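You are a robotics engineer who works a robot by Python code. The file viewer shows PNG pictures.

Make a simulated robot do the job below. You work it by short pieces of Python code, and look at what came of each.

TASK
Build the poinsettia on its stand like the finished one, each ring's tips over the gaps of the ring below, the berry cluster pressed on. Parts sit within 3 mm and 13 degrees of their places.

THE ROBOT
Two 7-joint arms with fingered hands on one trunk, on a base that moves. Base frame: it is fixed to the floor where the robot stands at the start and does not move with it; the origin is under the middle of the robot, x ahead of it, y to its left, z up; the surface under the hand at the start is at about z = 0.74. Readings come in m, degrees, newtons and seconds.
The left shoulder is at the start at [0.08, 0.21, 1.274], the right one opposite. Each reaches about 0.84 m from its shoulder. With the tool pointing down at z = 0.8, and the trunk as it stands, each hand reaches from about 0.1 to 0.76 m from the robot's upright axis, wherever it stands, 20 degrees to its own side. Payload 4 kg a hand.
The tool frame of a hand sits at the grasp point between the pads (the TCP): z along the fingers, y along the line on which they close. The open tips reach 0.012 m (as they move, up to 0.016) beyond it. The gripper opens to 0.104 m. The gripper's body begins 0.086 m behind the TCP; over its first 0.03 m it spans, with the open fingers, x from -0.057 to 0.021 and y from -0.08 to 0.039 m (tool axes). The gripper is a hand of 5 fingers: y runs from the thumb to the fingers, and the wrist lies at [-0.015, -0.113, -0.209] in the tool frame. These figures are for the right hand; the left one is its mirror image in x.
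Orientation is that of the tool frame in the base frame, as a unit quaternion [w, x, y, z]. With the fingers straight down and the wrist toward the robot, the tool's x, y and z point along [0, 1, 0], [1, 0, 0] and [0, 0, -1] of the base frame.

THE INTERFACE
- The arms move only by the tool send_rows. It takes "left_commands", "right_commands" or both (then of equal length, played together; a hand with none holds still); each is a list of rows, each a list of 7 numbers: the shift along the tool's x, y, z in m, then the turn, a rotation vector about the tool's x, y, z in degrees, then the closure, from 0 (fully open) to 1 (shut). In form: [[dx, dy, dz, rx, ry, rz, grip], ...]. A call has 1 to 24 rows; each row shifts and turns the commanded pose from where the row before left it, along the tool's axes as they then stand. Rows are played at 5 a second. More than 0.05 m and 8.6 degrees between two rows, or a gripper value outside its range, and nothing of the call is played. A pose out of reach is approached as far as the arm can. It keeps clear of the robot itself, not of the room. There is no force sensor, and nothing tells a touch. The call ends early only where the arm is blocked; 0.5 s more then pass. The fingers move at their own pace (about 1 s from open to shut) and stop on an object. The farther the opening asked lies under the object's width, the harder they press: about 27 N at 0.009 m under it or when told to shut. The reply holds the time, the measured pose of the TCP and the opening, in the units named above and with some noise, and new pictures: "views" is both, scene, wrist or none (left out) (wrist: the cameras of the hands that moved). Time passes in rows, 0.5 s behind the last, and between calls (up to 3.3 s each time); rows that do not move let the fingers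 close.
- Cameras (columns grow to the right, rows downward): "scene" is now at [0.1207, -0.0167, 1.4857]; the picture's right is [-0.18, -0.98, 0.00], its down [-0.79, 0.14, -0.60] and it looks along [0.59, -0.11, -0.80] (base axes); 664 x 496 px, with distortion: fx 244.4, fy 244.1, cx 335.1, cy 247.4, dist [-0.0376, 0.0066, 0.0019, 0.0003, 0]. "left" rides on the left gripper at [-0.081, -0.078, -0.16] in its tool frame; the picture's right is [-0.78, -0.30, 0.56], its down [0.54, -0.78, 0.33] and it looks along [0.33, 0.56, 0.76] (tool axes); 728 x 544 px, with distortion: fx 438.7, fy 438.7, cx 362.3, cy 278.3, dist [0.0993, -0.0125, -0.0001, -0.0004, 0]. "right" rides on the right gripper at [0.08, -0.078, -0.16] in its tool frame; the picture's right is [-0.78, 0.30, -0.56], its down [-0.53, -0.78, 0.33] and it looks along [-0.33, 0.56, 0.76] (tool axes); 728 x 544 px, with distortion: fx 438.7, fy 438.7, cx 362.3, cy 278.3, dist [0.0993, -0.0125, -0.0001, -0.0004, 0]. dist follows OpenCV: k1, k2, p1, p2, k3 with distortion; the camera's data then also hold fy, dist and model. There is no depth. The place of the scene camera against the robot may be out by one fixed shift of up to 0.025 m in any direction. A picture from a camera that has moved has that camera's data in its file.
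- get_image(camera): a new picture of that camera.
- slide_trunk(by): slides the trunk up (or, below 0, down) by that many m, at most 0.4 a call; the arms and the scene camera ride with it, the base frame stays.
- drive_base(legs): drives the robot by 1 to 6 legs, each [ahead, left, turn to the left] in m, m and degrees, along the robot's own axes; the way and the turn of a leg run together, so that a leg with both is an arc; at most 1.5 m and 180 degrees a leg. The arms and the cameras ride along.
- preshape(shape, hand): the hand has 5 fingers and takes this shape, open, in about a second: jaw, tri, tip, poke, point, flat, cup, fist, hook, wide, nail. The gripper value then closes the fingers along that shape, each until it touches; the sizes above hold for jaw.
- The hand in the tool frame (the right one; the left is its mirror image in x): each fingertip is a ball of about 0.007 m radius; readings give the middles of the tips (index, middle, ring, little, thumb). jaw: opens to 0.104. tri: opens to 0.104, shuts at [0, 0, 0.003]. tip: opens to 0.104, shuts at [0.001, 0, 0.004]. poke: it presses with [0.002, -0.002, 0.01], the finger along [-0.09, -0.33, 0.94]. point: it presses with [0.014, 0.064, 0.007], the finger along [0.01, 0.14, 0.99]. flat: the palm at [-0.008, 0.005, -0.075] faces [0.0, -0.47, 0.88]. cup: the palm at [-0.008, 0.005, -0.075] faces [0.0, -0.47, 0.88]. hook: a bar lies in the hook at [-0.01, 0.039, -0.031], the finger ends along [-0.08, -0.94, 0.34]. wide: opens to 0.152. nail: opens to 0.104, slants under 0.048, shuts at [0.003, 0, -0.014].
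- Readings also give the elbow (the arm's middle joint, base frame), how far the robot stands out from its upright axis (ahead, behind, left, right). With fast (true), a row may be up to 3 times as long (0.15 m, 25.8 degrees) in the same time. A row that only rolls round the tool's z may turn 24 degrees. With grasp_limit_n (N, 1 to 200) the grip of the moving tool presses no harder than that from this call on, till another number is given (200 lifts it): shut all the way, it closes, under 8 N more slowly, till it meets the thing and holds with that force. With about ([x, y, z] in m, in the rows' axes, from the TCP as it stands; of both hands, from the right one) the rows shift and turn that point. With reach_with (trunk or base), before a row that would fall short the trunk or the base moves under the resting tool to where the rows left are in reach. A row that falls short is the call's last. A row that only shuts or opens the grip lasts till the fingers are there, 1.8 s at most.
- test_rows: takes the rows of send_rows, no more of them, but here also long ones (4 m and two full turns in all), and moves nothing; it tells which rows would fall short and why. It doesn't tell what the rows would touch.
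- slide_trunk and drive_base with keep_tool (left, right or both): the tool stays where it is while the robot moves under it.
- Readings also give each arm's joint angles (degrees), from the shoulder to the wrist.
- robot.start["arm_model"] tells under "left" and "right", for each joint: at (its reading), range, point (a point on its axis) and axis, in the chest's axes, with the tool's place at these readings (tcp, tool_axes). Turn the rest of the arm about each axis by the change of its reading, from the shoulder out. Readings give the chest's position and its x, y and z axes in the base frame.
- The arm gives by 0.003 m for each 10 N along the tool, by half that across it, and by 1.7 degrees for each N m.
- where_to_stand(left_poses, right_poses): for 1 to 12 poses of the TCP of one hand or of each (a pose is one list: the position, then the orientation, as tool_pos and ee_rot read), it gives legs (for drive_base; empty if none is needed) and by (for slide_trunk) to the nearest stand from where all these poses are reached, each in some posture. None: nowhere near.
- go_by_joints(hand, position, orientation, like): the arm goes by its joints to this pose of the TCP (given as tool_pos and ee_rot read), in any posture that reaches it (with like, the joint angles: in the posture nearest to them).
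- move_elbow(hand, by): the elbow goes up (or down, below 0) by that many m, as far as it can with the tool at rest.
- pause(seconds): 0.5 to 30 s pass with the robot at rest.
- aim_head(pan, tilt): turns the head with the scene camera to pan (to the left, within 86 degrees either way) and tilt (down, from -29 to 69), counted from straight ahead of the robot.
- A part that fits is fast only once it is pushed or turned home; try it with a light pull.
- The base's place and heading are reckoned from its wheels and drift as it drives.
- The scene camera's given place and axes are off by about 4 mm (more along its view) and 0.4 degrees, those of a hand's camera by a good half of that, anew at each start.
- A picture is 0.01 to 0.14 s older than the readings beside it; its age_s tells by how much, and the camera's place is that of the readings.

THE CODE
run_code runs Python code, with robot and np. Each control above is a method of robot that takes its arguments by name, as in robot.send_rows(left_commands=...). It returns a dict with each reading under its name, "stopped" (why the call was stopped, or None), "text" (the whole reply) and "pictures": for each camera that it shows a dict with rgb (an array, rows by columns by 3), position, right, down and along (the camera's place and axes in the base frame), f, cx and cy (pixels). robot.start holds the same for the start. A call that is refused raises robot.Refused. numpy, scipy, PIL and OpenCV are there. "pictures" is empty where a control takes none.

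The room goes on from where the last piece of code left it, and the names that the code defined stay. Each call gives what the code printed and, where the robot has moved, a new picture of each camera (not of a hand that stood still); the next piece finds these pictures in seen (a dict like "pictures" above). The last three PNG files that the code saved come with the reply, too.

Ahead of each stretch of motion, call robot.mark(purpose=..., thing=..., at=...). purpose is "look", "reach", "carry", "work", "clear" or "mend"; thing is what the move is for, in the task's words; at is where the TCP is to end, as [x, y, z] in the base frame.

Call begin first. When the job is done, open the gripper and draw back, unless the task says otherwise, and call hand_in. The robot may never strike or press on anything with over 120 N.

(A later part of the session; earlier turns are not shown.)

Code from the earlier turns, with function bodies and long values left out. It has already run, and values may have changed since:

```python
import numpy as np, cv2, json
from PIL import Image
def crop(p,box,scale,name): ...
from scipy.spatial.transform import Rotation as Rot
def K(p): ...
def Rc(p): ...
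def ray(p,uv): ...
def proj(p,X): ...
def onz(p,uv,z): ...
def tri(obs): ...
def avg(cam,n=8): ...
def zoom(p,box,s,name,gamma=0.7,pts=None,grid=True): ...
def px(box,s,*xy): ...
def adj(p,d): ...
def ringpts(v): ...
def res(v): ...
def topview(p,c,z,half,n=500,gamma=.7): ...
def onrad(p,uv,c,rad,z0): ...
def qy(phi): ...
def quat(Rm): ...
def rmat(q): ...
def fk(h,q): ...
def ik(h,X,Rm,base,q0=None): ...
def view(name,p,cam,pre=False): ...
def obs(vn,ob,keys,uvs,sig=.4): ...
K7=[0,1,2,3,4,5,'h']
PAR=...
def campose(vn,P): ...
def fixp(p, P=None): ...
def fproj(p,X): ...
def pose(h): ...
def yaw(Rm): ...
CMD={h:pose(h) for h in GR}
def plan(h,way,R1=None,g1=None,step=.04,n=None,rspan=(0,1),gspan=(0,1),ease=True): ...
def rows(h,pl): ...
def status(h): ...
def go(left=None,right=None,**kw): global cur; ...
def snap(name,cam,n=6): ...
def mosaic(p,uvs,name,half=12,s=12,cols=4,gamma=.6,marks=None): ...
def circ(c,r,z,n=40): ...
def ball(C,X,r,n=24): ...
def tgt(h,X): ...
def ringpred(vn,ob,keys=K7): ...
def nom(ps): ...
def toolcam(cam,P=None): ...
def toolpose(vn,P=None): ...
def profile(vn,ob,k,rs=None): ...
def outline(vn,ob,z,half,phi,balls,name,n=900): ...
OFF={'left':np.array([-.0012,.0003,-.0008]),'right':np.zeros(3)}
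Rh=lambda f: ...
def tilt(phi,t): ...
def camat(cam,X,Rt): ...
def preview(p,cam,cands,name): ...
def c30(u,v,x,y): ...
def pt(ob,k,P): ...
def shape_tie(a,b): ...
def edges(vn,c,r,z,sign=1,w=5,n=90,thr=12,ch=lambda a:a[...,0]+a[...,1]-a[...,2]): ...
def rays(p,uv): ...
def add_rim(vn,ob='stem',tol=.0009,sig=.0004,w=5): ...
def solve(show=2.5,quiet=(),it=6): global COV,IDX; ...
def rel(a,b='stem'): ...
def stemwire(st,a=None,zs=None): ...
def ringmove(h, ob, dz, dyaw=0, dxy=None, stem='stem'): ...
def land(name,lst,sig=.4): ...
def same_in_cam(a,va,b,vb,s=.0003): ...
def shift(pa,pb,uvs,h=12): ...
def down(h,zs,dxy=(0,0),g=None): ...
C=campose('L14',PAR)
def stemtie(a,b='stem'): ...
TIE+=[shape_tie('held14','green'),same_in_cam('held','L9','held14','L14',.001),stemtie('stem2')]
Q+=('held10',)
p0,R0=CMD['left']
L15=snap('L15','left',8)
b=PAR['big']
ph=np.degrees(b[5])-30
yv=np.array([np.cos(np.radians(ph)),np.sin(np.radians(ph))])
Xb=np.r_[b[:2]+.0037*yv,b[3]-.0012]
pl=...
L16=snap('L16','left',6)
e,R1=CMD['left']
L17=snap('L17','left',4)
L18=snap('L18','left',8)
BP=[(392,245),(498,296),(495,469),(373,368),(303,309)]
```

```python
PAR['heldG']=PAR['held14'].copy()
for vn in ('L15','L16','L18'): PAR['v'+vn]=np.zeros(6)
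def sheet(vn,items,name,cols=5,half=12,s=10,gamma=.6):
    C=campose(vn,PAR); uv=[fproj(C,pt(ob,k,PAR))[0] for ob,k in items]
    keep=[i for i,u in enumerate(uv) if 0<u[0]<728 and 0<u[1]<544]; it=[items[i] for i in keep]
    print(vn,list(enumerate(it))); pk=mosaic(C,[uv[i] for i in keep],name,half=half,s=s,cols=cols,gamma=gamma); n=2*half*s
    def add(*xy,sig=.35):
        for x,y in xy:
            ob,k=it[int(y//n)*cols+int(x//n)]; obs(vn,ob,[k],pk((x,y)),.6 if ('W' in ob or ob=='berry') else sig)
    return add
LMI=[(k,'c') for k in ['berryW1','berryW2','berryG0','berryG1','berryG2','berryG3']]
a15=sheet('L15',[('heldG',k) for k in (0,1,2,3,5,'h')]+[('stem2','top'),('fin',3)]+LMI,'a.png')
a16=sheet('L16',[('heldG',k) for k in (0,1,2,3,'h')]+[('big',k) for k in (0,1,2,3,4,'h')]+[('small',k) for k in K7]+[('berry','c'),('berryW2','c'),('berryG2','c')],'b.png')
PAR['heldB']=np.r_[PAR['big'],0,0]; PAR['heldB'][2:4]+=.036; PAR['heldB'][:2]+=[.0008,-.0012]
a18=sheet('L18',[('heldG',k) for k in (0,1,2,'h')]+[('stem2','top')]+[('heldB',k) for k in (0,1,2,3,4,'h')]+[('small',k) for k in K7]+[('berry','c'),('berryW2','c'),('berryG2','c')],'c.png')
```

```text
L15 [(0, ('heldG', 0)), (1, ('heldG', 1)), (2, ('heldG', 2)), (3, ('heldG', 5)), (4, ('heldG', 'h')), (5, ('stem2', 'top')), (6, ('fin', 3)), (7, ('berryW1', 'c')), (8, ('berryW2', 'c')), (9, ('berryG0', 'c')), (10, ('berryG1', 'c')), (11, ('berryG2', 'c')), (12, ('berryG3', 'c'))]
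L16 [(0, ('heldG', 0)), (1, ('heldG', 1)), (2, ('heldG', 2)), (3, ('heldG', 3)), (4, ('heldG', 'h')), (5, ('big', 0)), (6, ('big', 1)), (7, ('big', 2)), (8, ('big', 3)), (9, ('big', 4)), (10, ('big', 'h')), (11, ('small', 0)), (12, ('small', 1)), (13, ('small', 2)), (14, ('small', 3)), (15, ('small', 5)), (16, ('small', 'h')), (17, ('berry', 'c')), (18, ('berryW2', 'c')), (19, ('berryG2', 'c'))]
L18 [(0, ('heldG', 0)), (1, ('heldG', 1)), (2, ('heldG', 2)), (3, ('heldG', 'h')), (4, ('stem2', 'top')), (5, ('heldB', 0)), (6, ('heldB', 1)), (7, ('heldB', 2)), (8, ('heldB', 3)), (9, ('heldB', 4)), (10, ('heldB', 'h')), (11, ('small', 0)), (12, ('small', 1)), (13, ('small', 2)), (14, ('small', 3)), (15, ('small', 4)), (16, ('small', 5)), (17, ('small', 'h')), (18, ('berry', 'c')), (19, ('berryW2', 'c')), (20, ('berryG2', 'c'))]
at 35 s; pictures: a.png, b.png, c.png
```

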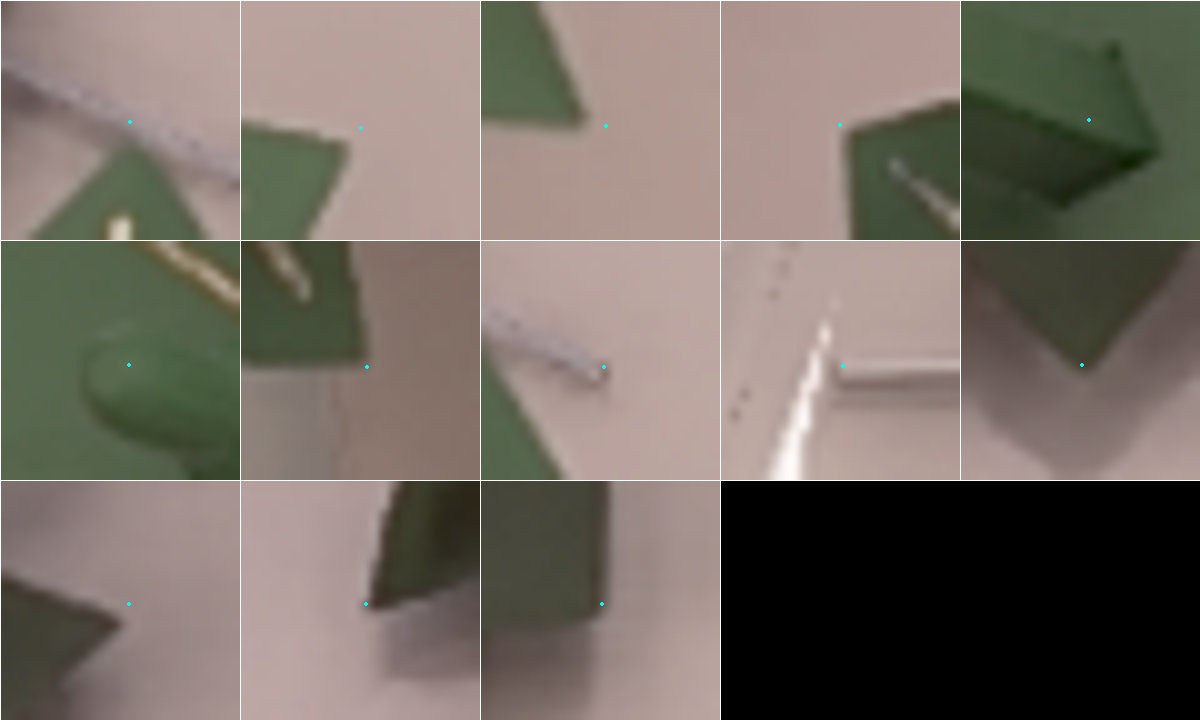

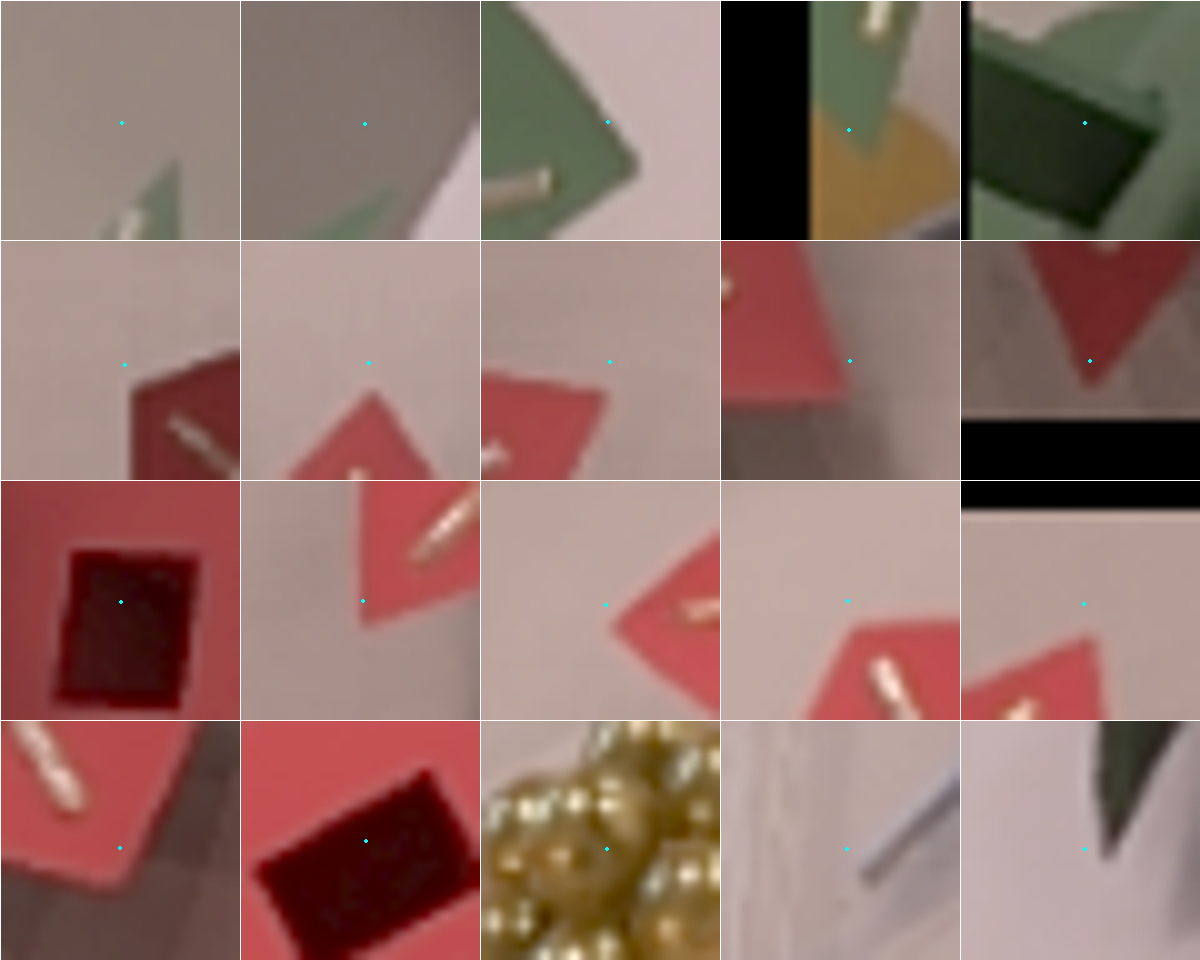

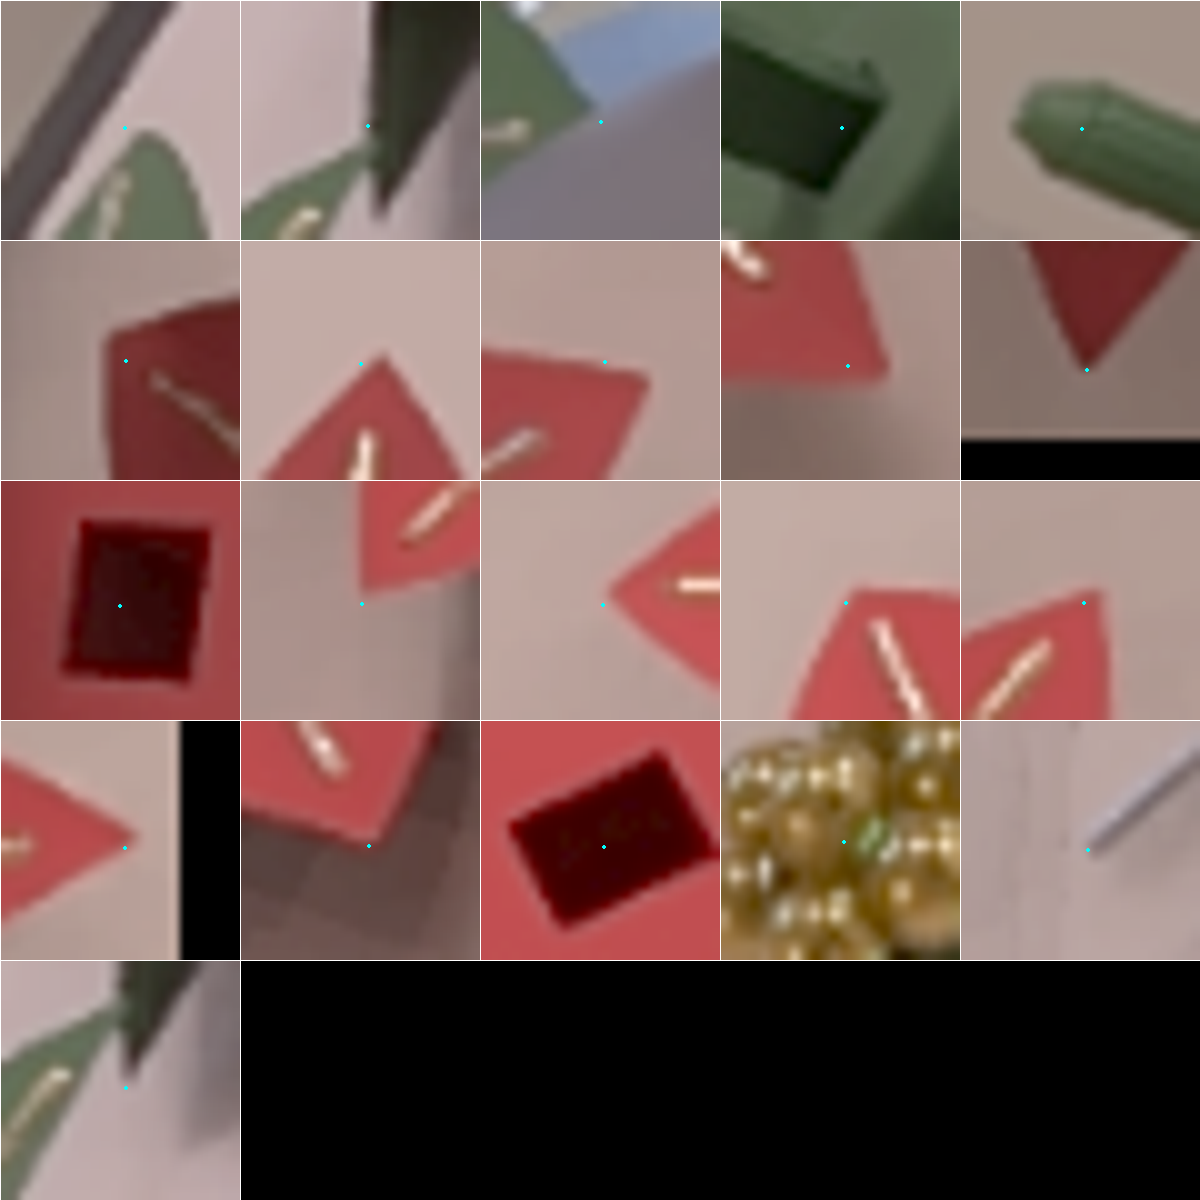

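```python
PAR['stem3']=PAR['stem2'].copy()
a15((132,140),(352,146),(589,130),(845,133),(1088,123),(371,365),(604,377),(838,376),(1084,374),(127,622),(368,613),(604,616))
obs('L15','stem3',['top'],[fproj(campose('L15',PAR),pt('stem2','top',PAR))[0]+[.4,1.6]],.6)
a16((179,152),(412,178),(643,166),(871,166),(131,389),(373,387),(612,394),(853,403),(1090,393),(127,630),(362,631),(606,626),(853,625),(1098,631),(121,891),(370,873),(863,884),(1107,866))
a18((384,135),(104,340),(383,351),(653,377),(892,384),(1087,378),(136,602),(362,596),(604,593),(853,587),(1104,587),(141,836),(374,847),(614,840),(1090,852),(131,1084))
obs('L18','stem3',['top'],[fproj(campose('L18',PAR),pt('stem2','top',PAR))[0]+[-1.0,-.4]],.5)
TIE+=[shape_tie('heldG','green'),shape_tie('heldB','big'),stemtie('stem3'),lambda P:(P['heldG'][:2]-P['stem3'][:2])/.0003]
print(len(add_rim('L15','stem3')),len(add_rim('L16','stem3')))
Q=tuple(q for q in Q if q not in('small','big'))+('held14','stem2')
solve(quiet=Q); rel('heldG','stem3'); rel('heldB','stem3'); print(toolpose('L18')[0],CMD['left'][0])
```

```text
12 11
chi2 452.4 766
mleft [-0.0003 -0.      0.0043 -0.002  -0.0007  0.0028] sd [0.3 0.3 0.8 1.  1.  1.2] 
big [ 0.6193 -0.0429  0.7517  0.7539  0.0622 -0.4527] sd [0.5 0.3 0.8 0.9 0.1 1.6] -25.9
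small [ 0.5502 -0.1477  0.7551  0.754   0.0442  0.9447] sd [0.6 0.4 0.9 0.9 0.1 1.7] 54.1
stem [ 0.7775 -0.1028  0.8083  0.8403  0.8899 -0.5294  0.0029] sd [ 0.6  0.3  0.9  0.8  0.8 34.4  0.1] -30.3
rim [-0.      0.0396] sd [0.5 0.1] 
heldG [ 0.778  -0.1033  0.8455  0.8536  0.0743 -1.0429  0.0013  0.0026] sd [0.6 0.3 0.8 0.8 0.1 1.9 1.6 2. ] -59.8
heldB [ 0.6191 -0.0442  0.7881  0.7903  0.0622 -0.4566  0.0073 -0.0419] sd [0.5 0.3 0.9 0.9 0.1 2.1 3.5 3.8] -26.2
stem3 [ 0.7778 -0.1031  0.8083  0.8403  0.8899 -0.5294  0.0029] sd [ 0.6  0.4  0.9  0.8  0.8 35.8  0.1] -30.3
  res ('L16', 'heldG', 0) [-0.6838  1.2802]
  res ('L3', 'green', 1) [-0.5216 -1.0363]
heldG - stem mm [ 0.23 -0.18] sd [0.16 0.12] hub top over pin ball -36.3 tilt [0.08 0.15]
heldB - stem mm [-158.76   58.89] sd [0.37 0.29] hub top over pin ball -99.5 tilt [ 0.42 -2.4 ]
[ 0.621  -0.0463  0.7893] [ 0.6206 -0.046   0.7881]
at 35 s; pictures: none, as the robot has not moved
```

```python
def ringgoal(h,ob,z,psi_a,stem='stem3',level=True):
    p,Rm=CMD[h]; v=PAR[ob]; Rr=Rot.from_euler('z',np.radians(psi_a)-v[5]).as_matrix()
    if level: Rr=Rr@Rot.from_rotvec([-v[6],-v[7],0]).as_matrix()
    hub=pt(ob,'h',PAR); c=hub+OFF[h]
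    return np.r_[PAR[stem][:2],z]+OFF[h]+Rr@(p-c),Rr@Rm
OFF['left']=CMD['left'][0]-toolpose('L18')[0]
e,R1=ringgoal('left','heldB',.9115,30.3); e=e+[-.0005,-.0003,-.0004]; p0=CMD['left'][0]; print(e,yaw(R1),R1[:,2])
pl=plan('left',[p0+[.006,-.002,.06],[.67,-.062,.915],[.74,-.088,.926],e],R1,step=.033,rspan=(.1,.85)); print(np.array([q[0] for q in pl]))
print(robot.test_rows(left_commands=rows('left',pl))['text'])
go(left=pl)
L19=snap('L19','left',8); PAR['vL19']=np.zeros(6)
def carry_over(new,old,vnew,vold):
    Ca,Cb=campose(vold,PAR),campose(vnew,PAR); v=PAR[old]; Rr=Rc(Cb)@Rc(Ca).T; hub=Cb['position']+Rr@(pt(old,'h',PAR)-Ca['position'])
    Rw=Rr@Rot.from_rotvec([v[6],v[7],0]).as_matrix()@Rot.from_euler('z',v[5]).as_matrix(); n=Rw[:,2]; tv=np.array([-n[1],n[0],0]); Ry=Rot.from_rotvec(-tv).as_matrix()@Rw
    PAR[new]=np.array([hub[0],hub[1],hub[2]-(v[3]-v[2]),hub[2],v[4],np.arctan2(Ry[1,0],Ry[0,0]),tv[0],tv[1]])
carry_over('heldB19','heldB','L19','L18')
a19=sheet('L19',[('heldB19',k) for k in (0,1,2,3,4,'h')]+[('heldG',k) for k in range(6)]+[('fin',k) for k in (2,3,4)]+LMI,'a.png')
```

```text
[ 0.7797 -0.1027  0.9088] 0.537038443285126 [ 0.0004 -0.0388 -0.9992]
[[ 0.6206 -0.046   0.7917]
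 [ 0.6209 -0.0462  0.8016]
 [ 0.622  -0.0465  0.8165]
 [ 0.6244 -0.0473  0.8348]
 [ 0.6283 -0.0486  0.8554]
 [ 0.6383 -0.0517  0.88  ]
 [ 0.6541 -0.0568  0.9031]
 [ 0.6721 -0.0627  0.9157]
 [ 0.6942 -0.0708  0.9213]
 [ 0.7185 -0.0799  0.9248]
 [ 0.7397 -0.0879  0.926 ]
 [ 0.7563 -0.094   0.9224]
 [ 0.7688 -0.0987  0.9159]
 [ 0.7769 -0.1017  0.9107]
 [ 0.7797 -0.1027  0.9088]]
every row is in reach
left fingertips at the last pose, as now bent (base frame): [[0.824, -0.11, 0.907], [0.824, -0.094, 0.906], [0.774, -0.075, 0.974], [0.774, -0.062, 0.979], [0.737, -0.103, 0.907]]
left t 38.0 pos [ 0.7796 -0.103   0.9093] yaw 0.49 z [ 0.0044 -0.0353 -0.9994] open 0.0723 cmd-meas [ 0.1  0.3 -0.5] stopped None
   tips [[-0.0082, 0.0444, 0.0038], [0.0087, 0.0454, 0.0034], [0.0245, -0.0047, -0.0658], [0.0373, -0.0054, -0.0698], [-0.0012, -0.0418, 0.0028]] q [-17.6, 30.6, -6.8, 78.0, -18.0, -77.9, 38.9] chest [0.2042, -0.0196, 1.2741]
L19 [(0, ('heldB19', 0)), (1, ('heldB19', 1)), (2, ('heldB19', 2)), (3, ('heldB19', 3)), (4, ('heldB19', 4)), (5, ('heldB19', 'h')), (6, ('heldG', 0)), (7, ('heldG', 1)), (8, ('heldG', 3)), (9, ('heldG', 4)), (10, ('heldG', 5)), (11, ('fin', 2)), (12, ('fin', 3)), (13, ('fin', 4)), (14, ('berryW1', 'c')), (15, ('berryG0', 'c')), (16, ('berryG2', 'c'))]
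at 38 s; pictures: scene, left, a.png
```

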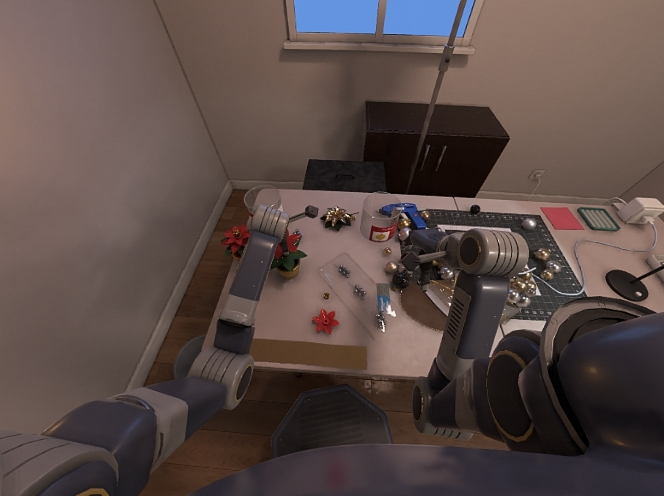

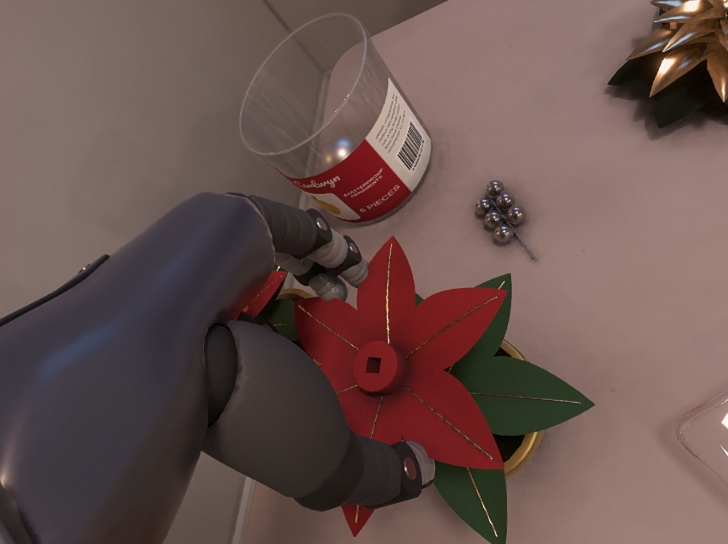

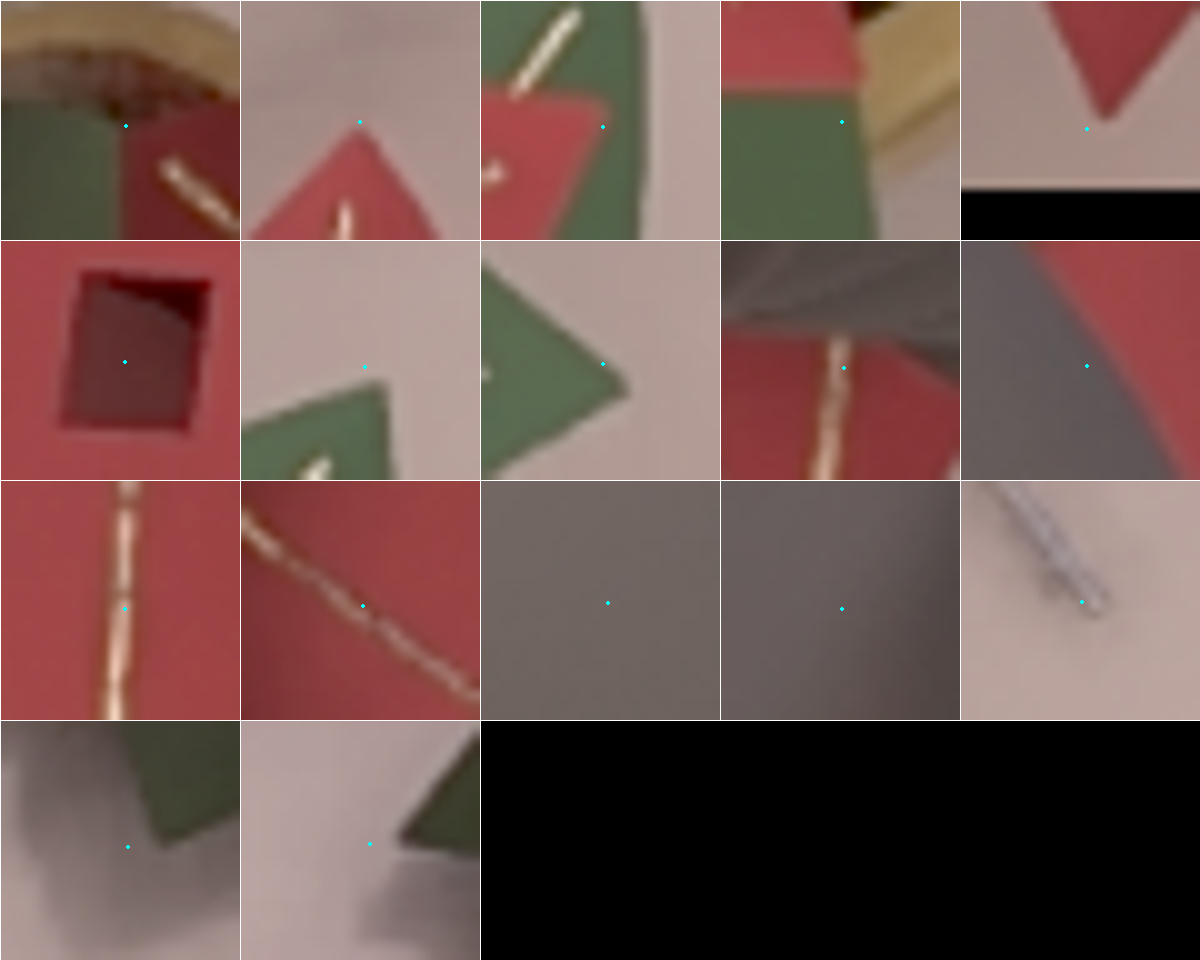

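```python
a19((120,130),(360,118),(611,103),(868,92),(1106,127),(135,351),(387,379),(633,392),(1101,613),(162,850),(393,841))
TIE+=[shape_tie('heldB19','big'),same_in_cam('heldB','L18','heldB19','L19',.0015)]
E=add_rim('L19','stem3'); print(len(E),E)
Q+=('big','small','stem','heldB','rim')
solve(quiet=Q); rel('heldB19','stem3'); print(toolpose('L19')[0],CMD['left'][0],PAR['vL19'])
```

```text
9 [[424.6555 343.0152]
 [503.4598 461.3422]
 [511.2169 454.4254]
 [514.6248 450.4198]
 [517.8822 446.2629]
 [520.749  441.7758]
 [523.1944 437.0035]
 [512.5867 357.274 ]
 [508.9048 353.9187]]
chi2 510.1 800
mleft [-0.0003 -0.      0.0041 -0.0016 -0.0006  0.0033] sd [0.3 0.3 0.8 1.  0.9 1.1] 
heldG [ 0.7777 -0.1035  0.8458  0.8538  0.0742 -1.0444  0.0012  0.0023] sd [0.6 0.3 0.7 0.7 0.1 1.8 1.6 2. ] -59.8
stem3 [ 0.7777 -0.1033  0.8085  0.8405  0.8901 -0.5295  0.0029] sd [ 0.6  0.3  0.9  0.8  0.7 35.8  0.1] -30.3
heldB19 [ 0.7768 -0.1039  0.9094  0.9116  0.0622  0.5396  0.0067  0.0038] sd [0.6 0.4 0.8 0.9 0.1 2.1 4.  3.3] 30.9
  res ('L16', 'heldG', 0) [-0.6363  1.1772]
  res ('L3', 'green', 1) [-0.5255 -1.0424]
heldB19 - stem mm [-0.82 -0.61] sd [0.23 0.22] hub top over pin ball 21.6 tilt [0.39 0.22]
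[ 0.7795 -0.1028  0.9102] [ 0.7797 -0.1027  0.9088] [ 0.0009  0.0003 -0.0004  0.0005 -0.0004  0.0017]
at 38 s; pictures: none, as the robot has not moved
```

```python
e,R1=ringmove('left','heldB19',0,-.7,stem='stem3')
go(left=[(e+[0,0,-z/1000],R1,1) for z in (1.5,4,7,10,13,16,18.5,20)])
L20=snap('L20','left',8)
print(shift(L19,L20,[(392,245),(352,525),(373,366),(388,320),(440,420)]))
Image.fromarray(np.hstack([zoom(p,(345,335,415,405),8,None,gamma=.5) for p in (L19,L20)])).save('a.png')
```

```text
left t 39.9 pos [ 0.7814 -0.1021  0.8904] yaw 0.00 z [ 0.     -0.0368 -0.9993] open 0.0708 cmd-meas [-0.9 -0.1 -1.6] stopped None
   tips [[-0.0082, 0.0444, 0.0038], [0.0092, 0.044, 0.0043], [0.0245, -0.0047, -0.0658], [0.0373, -0.0054, -0.0698], [0.0005, -0.0422, 0.0029]] q [-17.3, 29.4, -6.9, 75.8, -18.0, -74.4, 39.2] chest [0.2041, -0.0197, 1.2741]
[(1.75, 1.0, 0.96), (-6.0, 0.625, 0.95), (-1.625, 0.5, 0.97), (-0.5, 0.875, 0.92), (-3.0, 1.875, 0.87)]
at 40 s; pictures: scene, left, a.png
```

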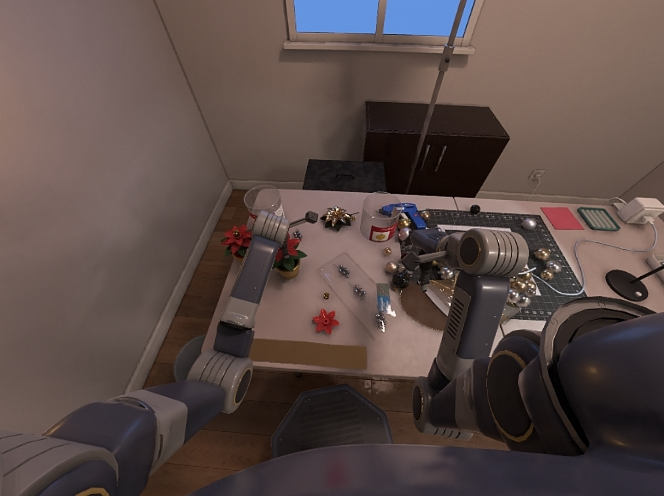

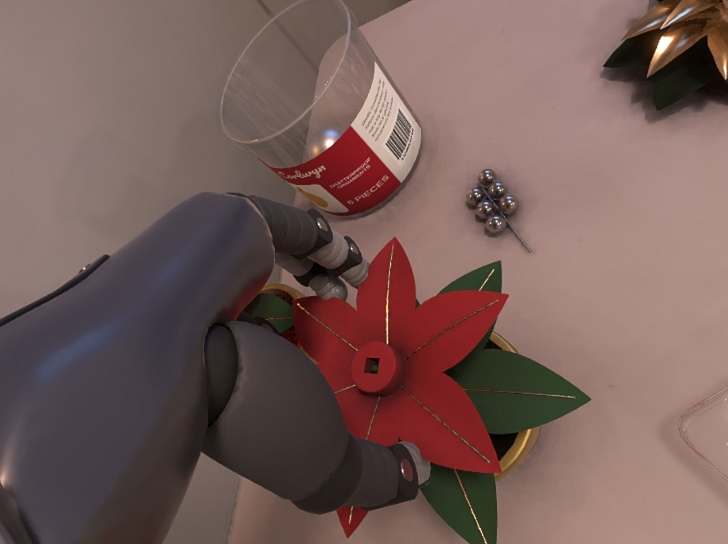

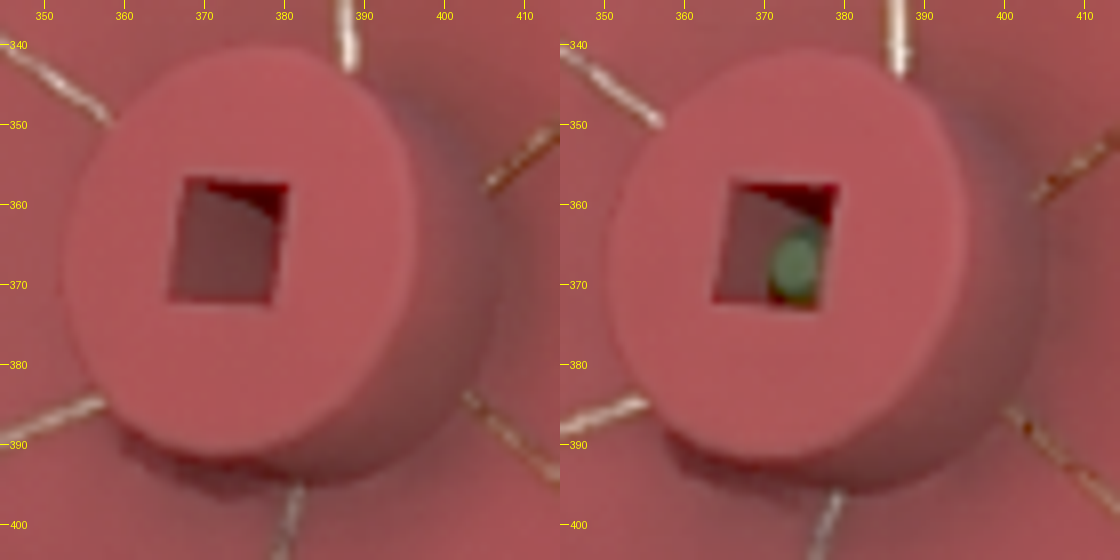

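```python
PAR['vL20']=np.zeros(6); carry_over('heldB20','heldB19','L20','L19'); PAR['heldG20']=PAR['heldG'].copy()
a20=sheet('L20',[('heldB20',k) for k in (0,1,2,3,4,'h')]+[('heldG20',k) for k in range(3)]+[('berryW1','c'),('berryG0','c'),('berryG2','c')],'a.png',cols=4,half=14)
```

```text
L20 [(0, ('heldB20', 0)), (1, ('heldB20', 1)), (2, ('heldB20', 2)), (3, ('heldB20', 3)), (4, ('heldB20', 4)), (5, ('heldB20', 'h')), (6, ('heldG20', 0)), (7, ('heldG20', 1)), (8, ('berryW1', 'c')), (9, ('berryG0', 'c')), (10, ('berryG2', 'c'))]
at 40 s; pictures: a.png
```

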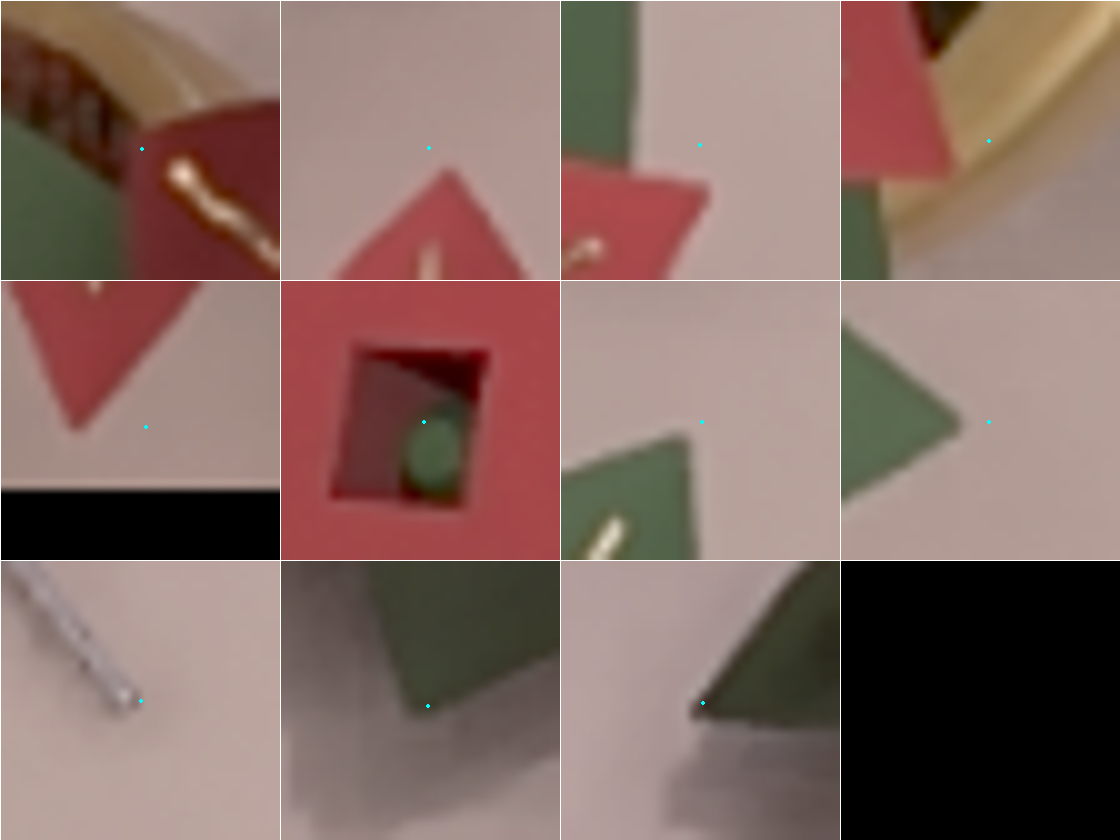

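```python
a20((128,132),(448,163),(713,186),(958,182),(76,438),(410,428),(688,430),(967,426),(131,703),(413,721),(687,716))
PAR['stem4']=PAR['stem3'].copy()
TIE+=[shape_tie('heldB20','big'),stemtie('stem4'),lambda P:(P['heldG20']-P['heldG'])[2:]/np.array([.0001,.0001,.0001,.02,.003,.003]),lambda P:((P['heldG20']-P['stem4'])[:2]-(P['heldG']-P['stem3'])[:2])/.0002,lambda P:(P['stem4']-P['stem3'])[:2]/.001]
E=add_rim('L20','stem4'); print(len(E))
Q+=('heldB19',)
solve(quiet=Q); rel('heldB20','stem4'); print(toolpose('L20')[0],CMD['left'][0],PAR['vL20'])
C=campose('L20',PAR); s4=PAR['stem4']; print(fproj(C,np.array([[s4[0],s4[1],s4[4]+dz] for dz in (0,.001,.002)])), 'seen',(373.9,367.4))
```

```text
17
Traceback (most recent call last):
  File "code50", line 7, in <module>
    solve(quiet=Q); rel('heldB20','stem4'); print(toolpose('L20')[0],CMD['left'][0],PAR['vL20'])
    ~~~~~^^^^^^^^^
  File "code30", line 34, in solve
    r=f(x); J=np.stack([(f(x+1e-6*e)-r)/1e-6 for e in np.eye(len(x))],1); w=(1+(r/2.5)**2)**-.25 if i else np.ones(len(r))
  File "code30", line 20, in f
    o+=[P['v'+vn]/np.repeat([.0005,.0012],3) for vn in used]+[t(P) for t in TIE]
                                                              ~^^^
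  File "code50", line 4, in <lambda>
    TIE+=[shape_tie('heldB20','big'),stemtie('stem4'),lambda P:(P['heldG20']-P['heldG'])[2:]/np.array([.0001,.0001,.0001,.02,.003,.003]),lambda P:((P['heldG20']-P['stem4'])[:2]-(P['heldG']-P['stem3'])[:2])/.0002,lambda P:(P['stem4']-P['stem3'])[:2]/.001]
                                                                                                                                                    ~~~~~~~~~~~~^~~~~~~~~~~
ValueError: operands could not be broadcast together with shapes (8,) (7,)
at 40 s; pictures: none, as the robot has not moved
```

```python
TIE[-2]=lambda P:((P['heldG20'][:2]-P['stem4'][:2])-(P['heldG'][:2]-P['stem3'][:2]))/.0002
solve(quiet=Q); rel('heldB20','stem4'); print(toolpose('L20')[0],CMD['left'][0],PAR['vL20'])
C=campose('L20',PAR); s4=PAR['stem4']; print(fproj(C,np.array([[s4[0],s4[1],s4[4]+dz] for dz in (0,.001,.002)])), 'seen',(373.9,367.4))
```

```text
chi2 534.6 833
mleft [-0.0003 -0.0001  0.0039 -0.0019 -0.0007  0.0033] sd [0.3 0.3 0.7 1.  0.9 1.1] 
heldG [ 0.7776 -0.1034  0.8459  0.8539  0.0742 -1.0442  0.0012  0.0022] sd [0.5 0.3 0.7 0.7 0.1 1.7 1.6 1.9] -59.8
stem3 [ 0.7775 -0.1032  0.8086  0.8406  0.8902 -0.5294  0.0029] sd [ 0.5  0.3  0.9  0.8  0.7 35.6  0.1] -30.3
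heldB20 [ 0.7783 -0.103   0.8908  0.8929  0.0622  0.5131  0.0423  0.015 ] sd [0.6 0.4 0.8 0.8 0.1 2.2 4.2 3.3] 29.4
heldG20 [ 0.7776 -0.1033  0.8459  0.8539  0.0742 -1.0437  0.0007  0.0019] sd [0.6 0.4 0.7 0.7 0.1 3.  3.3 3.4] -59.8
stem4 [ 0.7774 -0.1032  0.8086  0.8406  0.8902 -0.5294  0.0029] sd [ 0.6  0.4  0.9  0.8  0.7 35.6  0.1] -30.3
  res ('L16', 'heldG', 0) [-0.675   1.1502]
  res ('L3', 'green', 1) [-0.5327 -1.0304]
heldB20 - stem mm [0.86 0.22] sd [0.22 0.23] hub top over pin ball 2.8 tilt [2.42 0.86]
[ 0.7814 -0.1022  0.8904] [ 0.7805 -0.1022  0.8888] [-0.0002 -0.0004  0.0006 -0.0002 -0.0001 -0.0007]
[[375.712  368.0399]
 [374.5076 367.5785]
 [373.2932 367.1134]] seen (373.9, 367.4)
at 40 s; pictures: none, as the robot has not moved
```

```python
def about(h,c,d,rv_deg):
    p,Rm=CMD[h]; Rr=Rot.from_rotvec(np.radians(rv_deg)).as_matrix(); c=np.array(c)+OFF[h]; return c+np.array(d)+Rr@(p-c),Rr@Rm
def bottom(ob,h=.0133): v=PAR[ob]; return pt(ob,'h',PAR)-h*Rot.from_rotvec([v[6],v[7],0]).apply([0,0,1])
OFF['left']=np.array([-.0005,0,-.0012])
e,R1=about('left',bottom('heldB20'),[-.0007,-.0007,.0015],[-1.4,-.5,.5])
go(left=[(CMD['left'][0]+[0,0,.0012],CMD['left'][1],1),(e,R1,1)])
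L21=snap('L21','left',8); PAR['vL21']=np.zeros(6); carry_over('heldB21','heldB20','L21','L20')
a21=sheet('L21',[('heldB21',k) for k in (0,1,2,3,4,'h')]+[('heldG',k) for k in range(3)]+[('berryW1','c'),('berryG0','c'),('berryG2','c')],'a.png',cols=4,half=14)
```

```text
left t 40.6 pos [ 0.7795 -0.1028  0.8927] yaw 0.68 z [ 0.0145 -0.0677 -0.9976] open 0.0707 cmd-meas [ 0.2  0.2 -2.4] stopped None
   tips [[-0.0082, 0.0444, 0.0038], [0.0092, 0.044, 0.0043], [0.0245, -0.0047, -0.0658], [0.0373, -0.0054, -0.0698], [0.0008, -0.0408, 0.0033]] q [-17.3, 28.3, -6.6, 77.3, -17.6, -73.5, 40.1] chest [0.2042, -0.0195, 1.2741]
L21 [(0, ('heldB21', 0)), (1, ('heldB21', 1)), (2, ('heldB21', 2)), (3, ('heldB21', 3)), (4, ('heldB21', 4)), (5, ('heldB21', 'h')), (6, ('heldG', 0)), (7, ('heldG', 1)), (8, ('berryW1', 'c')), (9, ('berryG0', 'c')), (10, ('berryG2', 'c'))]
at 41 s; pictures: scene, a.png
```

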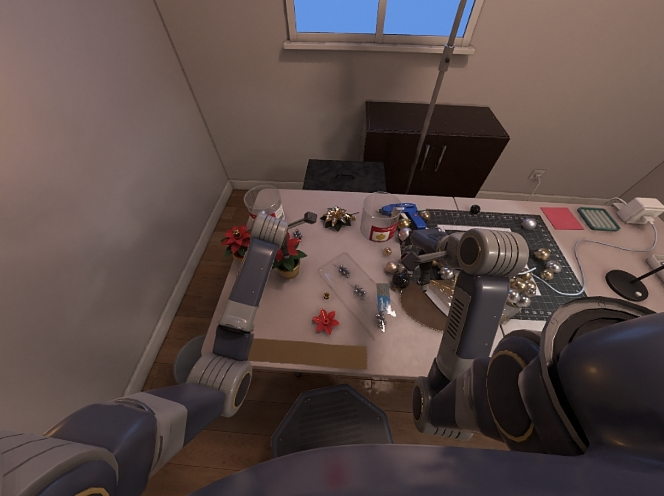

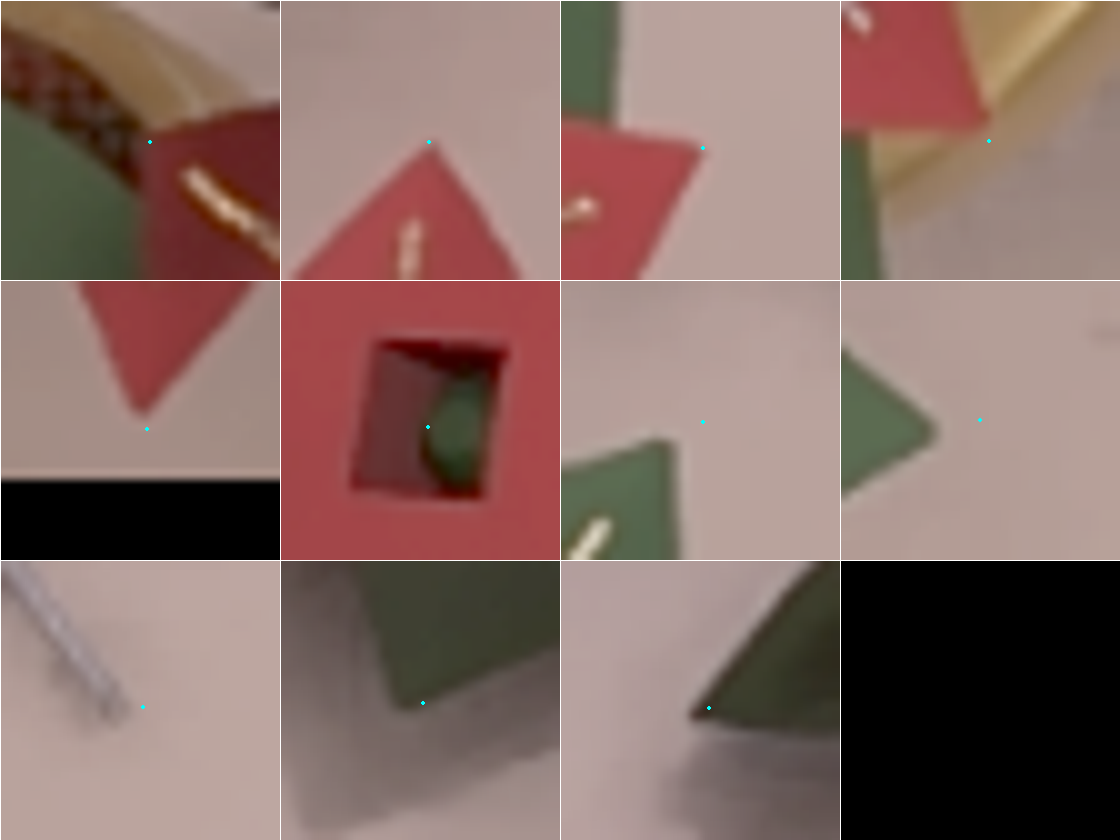

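```python
a21((143,134),(432,139),(707,148),(992,129),(141,422),(429,420),(673,438),(942,432),(121,714),(400,716),(688,720))
TIE+=[shape_tie('heldB21','big')]
E=add_rim('L21','stem3'); print(len(E))
Q+=('heldB20','heldG20','stem4')
solve(quiet=Q); rel('heldB21','stem3'); print(bottom('heldB21')-np.r_[PAR['stem3'][:2],0]); print(toolpose('L21')[0],CMD['left'][0],PAR['vL21'])
C=campose('L21',PAR); s4=PAR['stem3']; print(fproj(C,np.array([[s4[0],s4[1],s4[4]+.0015]])))
zoom(C,(355,348,390,383),20,'a.png',gamma=.45,pts=fproj(C,circ(s4,.001,s4[4]+.0015,16)))
```

```text
14
chi2 600.6 863
mleft [-0.0002 -0.0001  0.0037 -0.0023 -0.0011  0.0034] sd [0.3 0.3 0.7 1.  0.9 1.1] 
heldG [ 0.7773 -0.1032  0.846   0.8541  0.0742 -1.0435  0.001   0.0012] sd [0.5 0.3 0.7 0.7 0.1 1.7 1.6 1.9] -59.8
stem3 [ 0.7772 -0.1032  0.8087  0.8407  0.8903 -0.5288  0.0029] sd [ 0.5  0.3  0.9  0.7  0.7 35.6  0.1] -30.3
heldB21 [ 0.7762 -0.1032  0.8944  0.8965  0.0621  0.5237  0.0311  0.0061] sd [0.5 0.4 0.8 0.8 0.1 2.  4.2 3.3] 30.0
  res ('L16', 'heldG', 0) [-0.9251  1.1149]
  res ('L3', 'green', 1) [-0.549  -1.0288]
heldB21 - stem mm [-1.02  0.01] sd [0.21 0.2 ] hub top over pin ball 6.2 tilt [1.78 0.35]
[-0.0011  0.0004  0.8832]
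[ 0.7793 -0.1021  0.8936] [ 0.7797 -0.1026  0.8903] [-0.0003 -0.0013  0.0009  0.0015  0.0004 -0.001 ]
[[376.0859 364.6688]]
at 41 s; pictures: a.png
```

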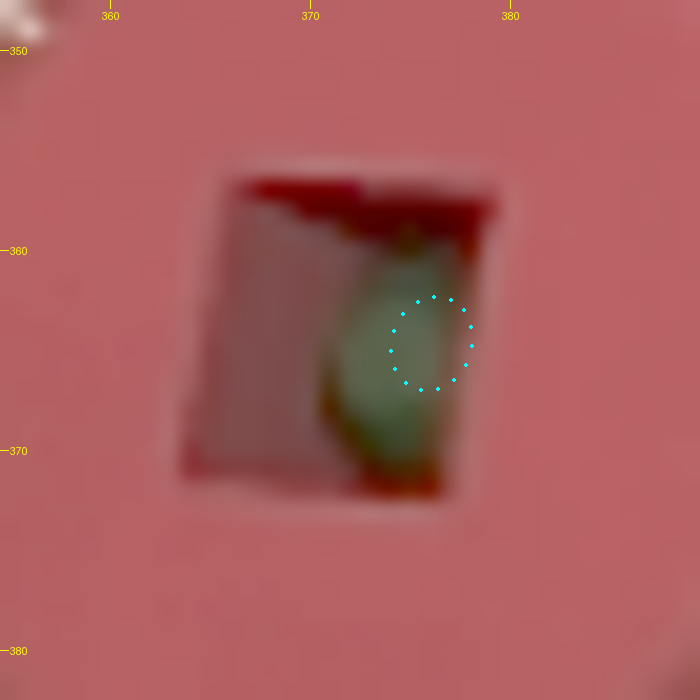

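```python
r=robot.get_image(camera='left'); print({k:v for k,v in r.items() if k!='pictures'}, r['pictures']['left']['age_s'],r['pictures']['left']['position'],L21['position'],L21['age_s'])
Lx=avg('left',8)
print(shift(L21,Lx,[(392,245),(371,364),(520,255),(580,385),(600,70),(400,140)]))
print(shift(seen['scene'],avg('scene',4),[(250,290)]))
```

```text
{'stopped': None, 'text': 'taken', 'taken': ''} 0.046 [ 0.7002 -0.1723  1.0565] [ 0.7002 -0.1723  1.0565] 0.046
[(0.0, 0.0, 1.0), (0.0, 0.0, 1.0), (0.0, 0.0, 1.0), (0.0, 0.0, 1.0), (0.0, 0.0, 1.0), (0.0, 0.0, 1.0)]
[(0.0, 0.0, 0.98)]
at 41 s; pictures: none, as the robot has not moved
```

```python
cur=robot.pause(seconds=.5); status('left')
L22=snap('L22','left',8)
print(shift(L21,L22,[(392,245),(371,364),(520,255),(580,385),(600,70),(400,140)]))
Image.fromarray(np.hstack([zoom(p,(355,348,390,383),14,None,gamma=.45) for p in (L21,L22)])).save('a.png')
```

```text
left t 41.1 pos [ 0.7795 -0.1028  0.8925] yaw 0.59 z [ 0.0131 -0.0664 -0.9977] open 0.0708 cmd-meas [ 0.2  0.2 -2.2] stopped None
   tips [[-0.0082, 0.0444, 0.0038], [0.0092, 0.044, 0.0043], [0.0245, -0.0047, -0.0658], [0.0373, -0.0054, -0.0698], [0.0008, -0.0408, 0.0033]] q [-17.3, 28.3, -6.6, 77.3, -17.6, -73.5, 40.1] chest [0.2043, -0.0196, 1.2741]
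[(0.0, 0.0, 1.0), (-0.125, 0.0, 1.0), (-0.125, 0.25, 0.97), (-0.125, -0.125, 1.0), (-0.125, -0.125, 1.0), (-0.25, 0.0, 0.98)]
at 41 s; pictures: scene, a.png
```

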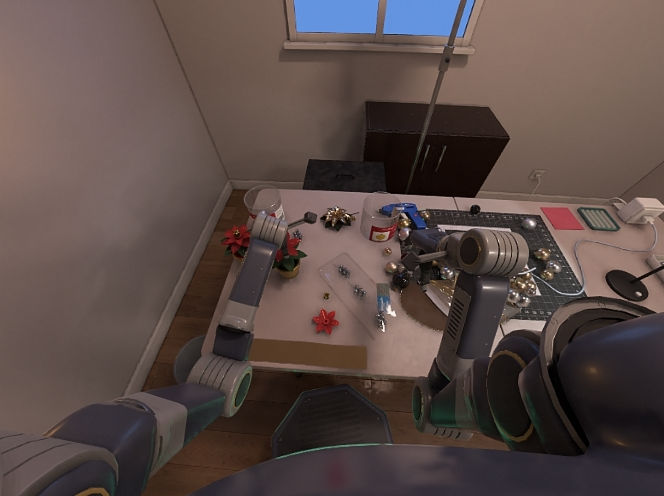

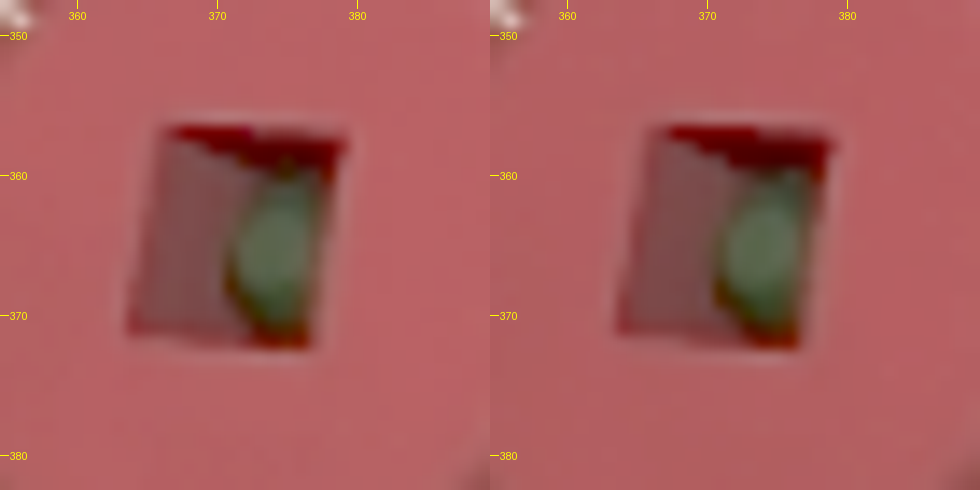

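```python
go(left=down('left',[1,2.5,4,5],(0,-.0004)))
L23=snap('L23','left',8)
print(shift(L22,L23,[(394,245),(348,525),(387,320),(440,420)]))
Image.fromarray(np.hstack([zoom(p,(345,340,400,390),10,None,gamma=.45) for p in (L22,L23)])).save('a.png')
```

```text
left t 42.1 pos [ 0.7802 -0.1018  0.8871] yaw 0.59 z [ 0.0131 -0.0664 -0.9977] open 0.0708 cmd-meas [-0.5 -1.2 -1.8] stopped None
   tips [[-0.0082, 0.0444, 0.0038], [0.0092, 0.044, 0.0043], [0.0245, -0.0047, -0.0658], [0.0373, -0.0054, -0.0698], [0.0003, -0.0415, 0.0033]] q [-17.2, 28.1, -6.6, 76.6, -17.7, -72.7, 40.3] chest [0.2042, -0.0194, 1.2741]
[(0.0, -0.125, 1.0), (1.0, 0.375, 0.99), (0.125, 0.625, 0.97), (3.125, 0.875, 0.84)]
at 42 s; pictures: scene, left, a.png
```

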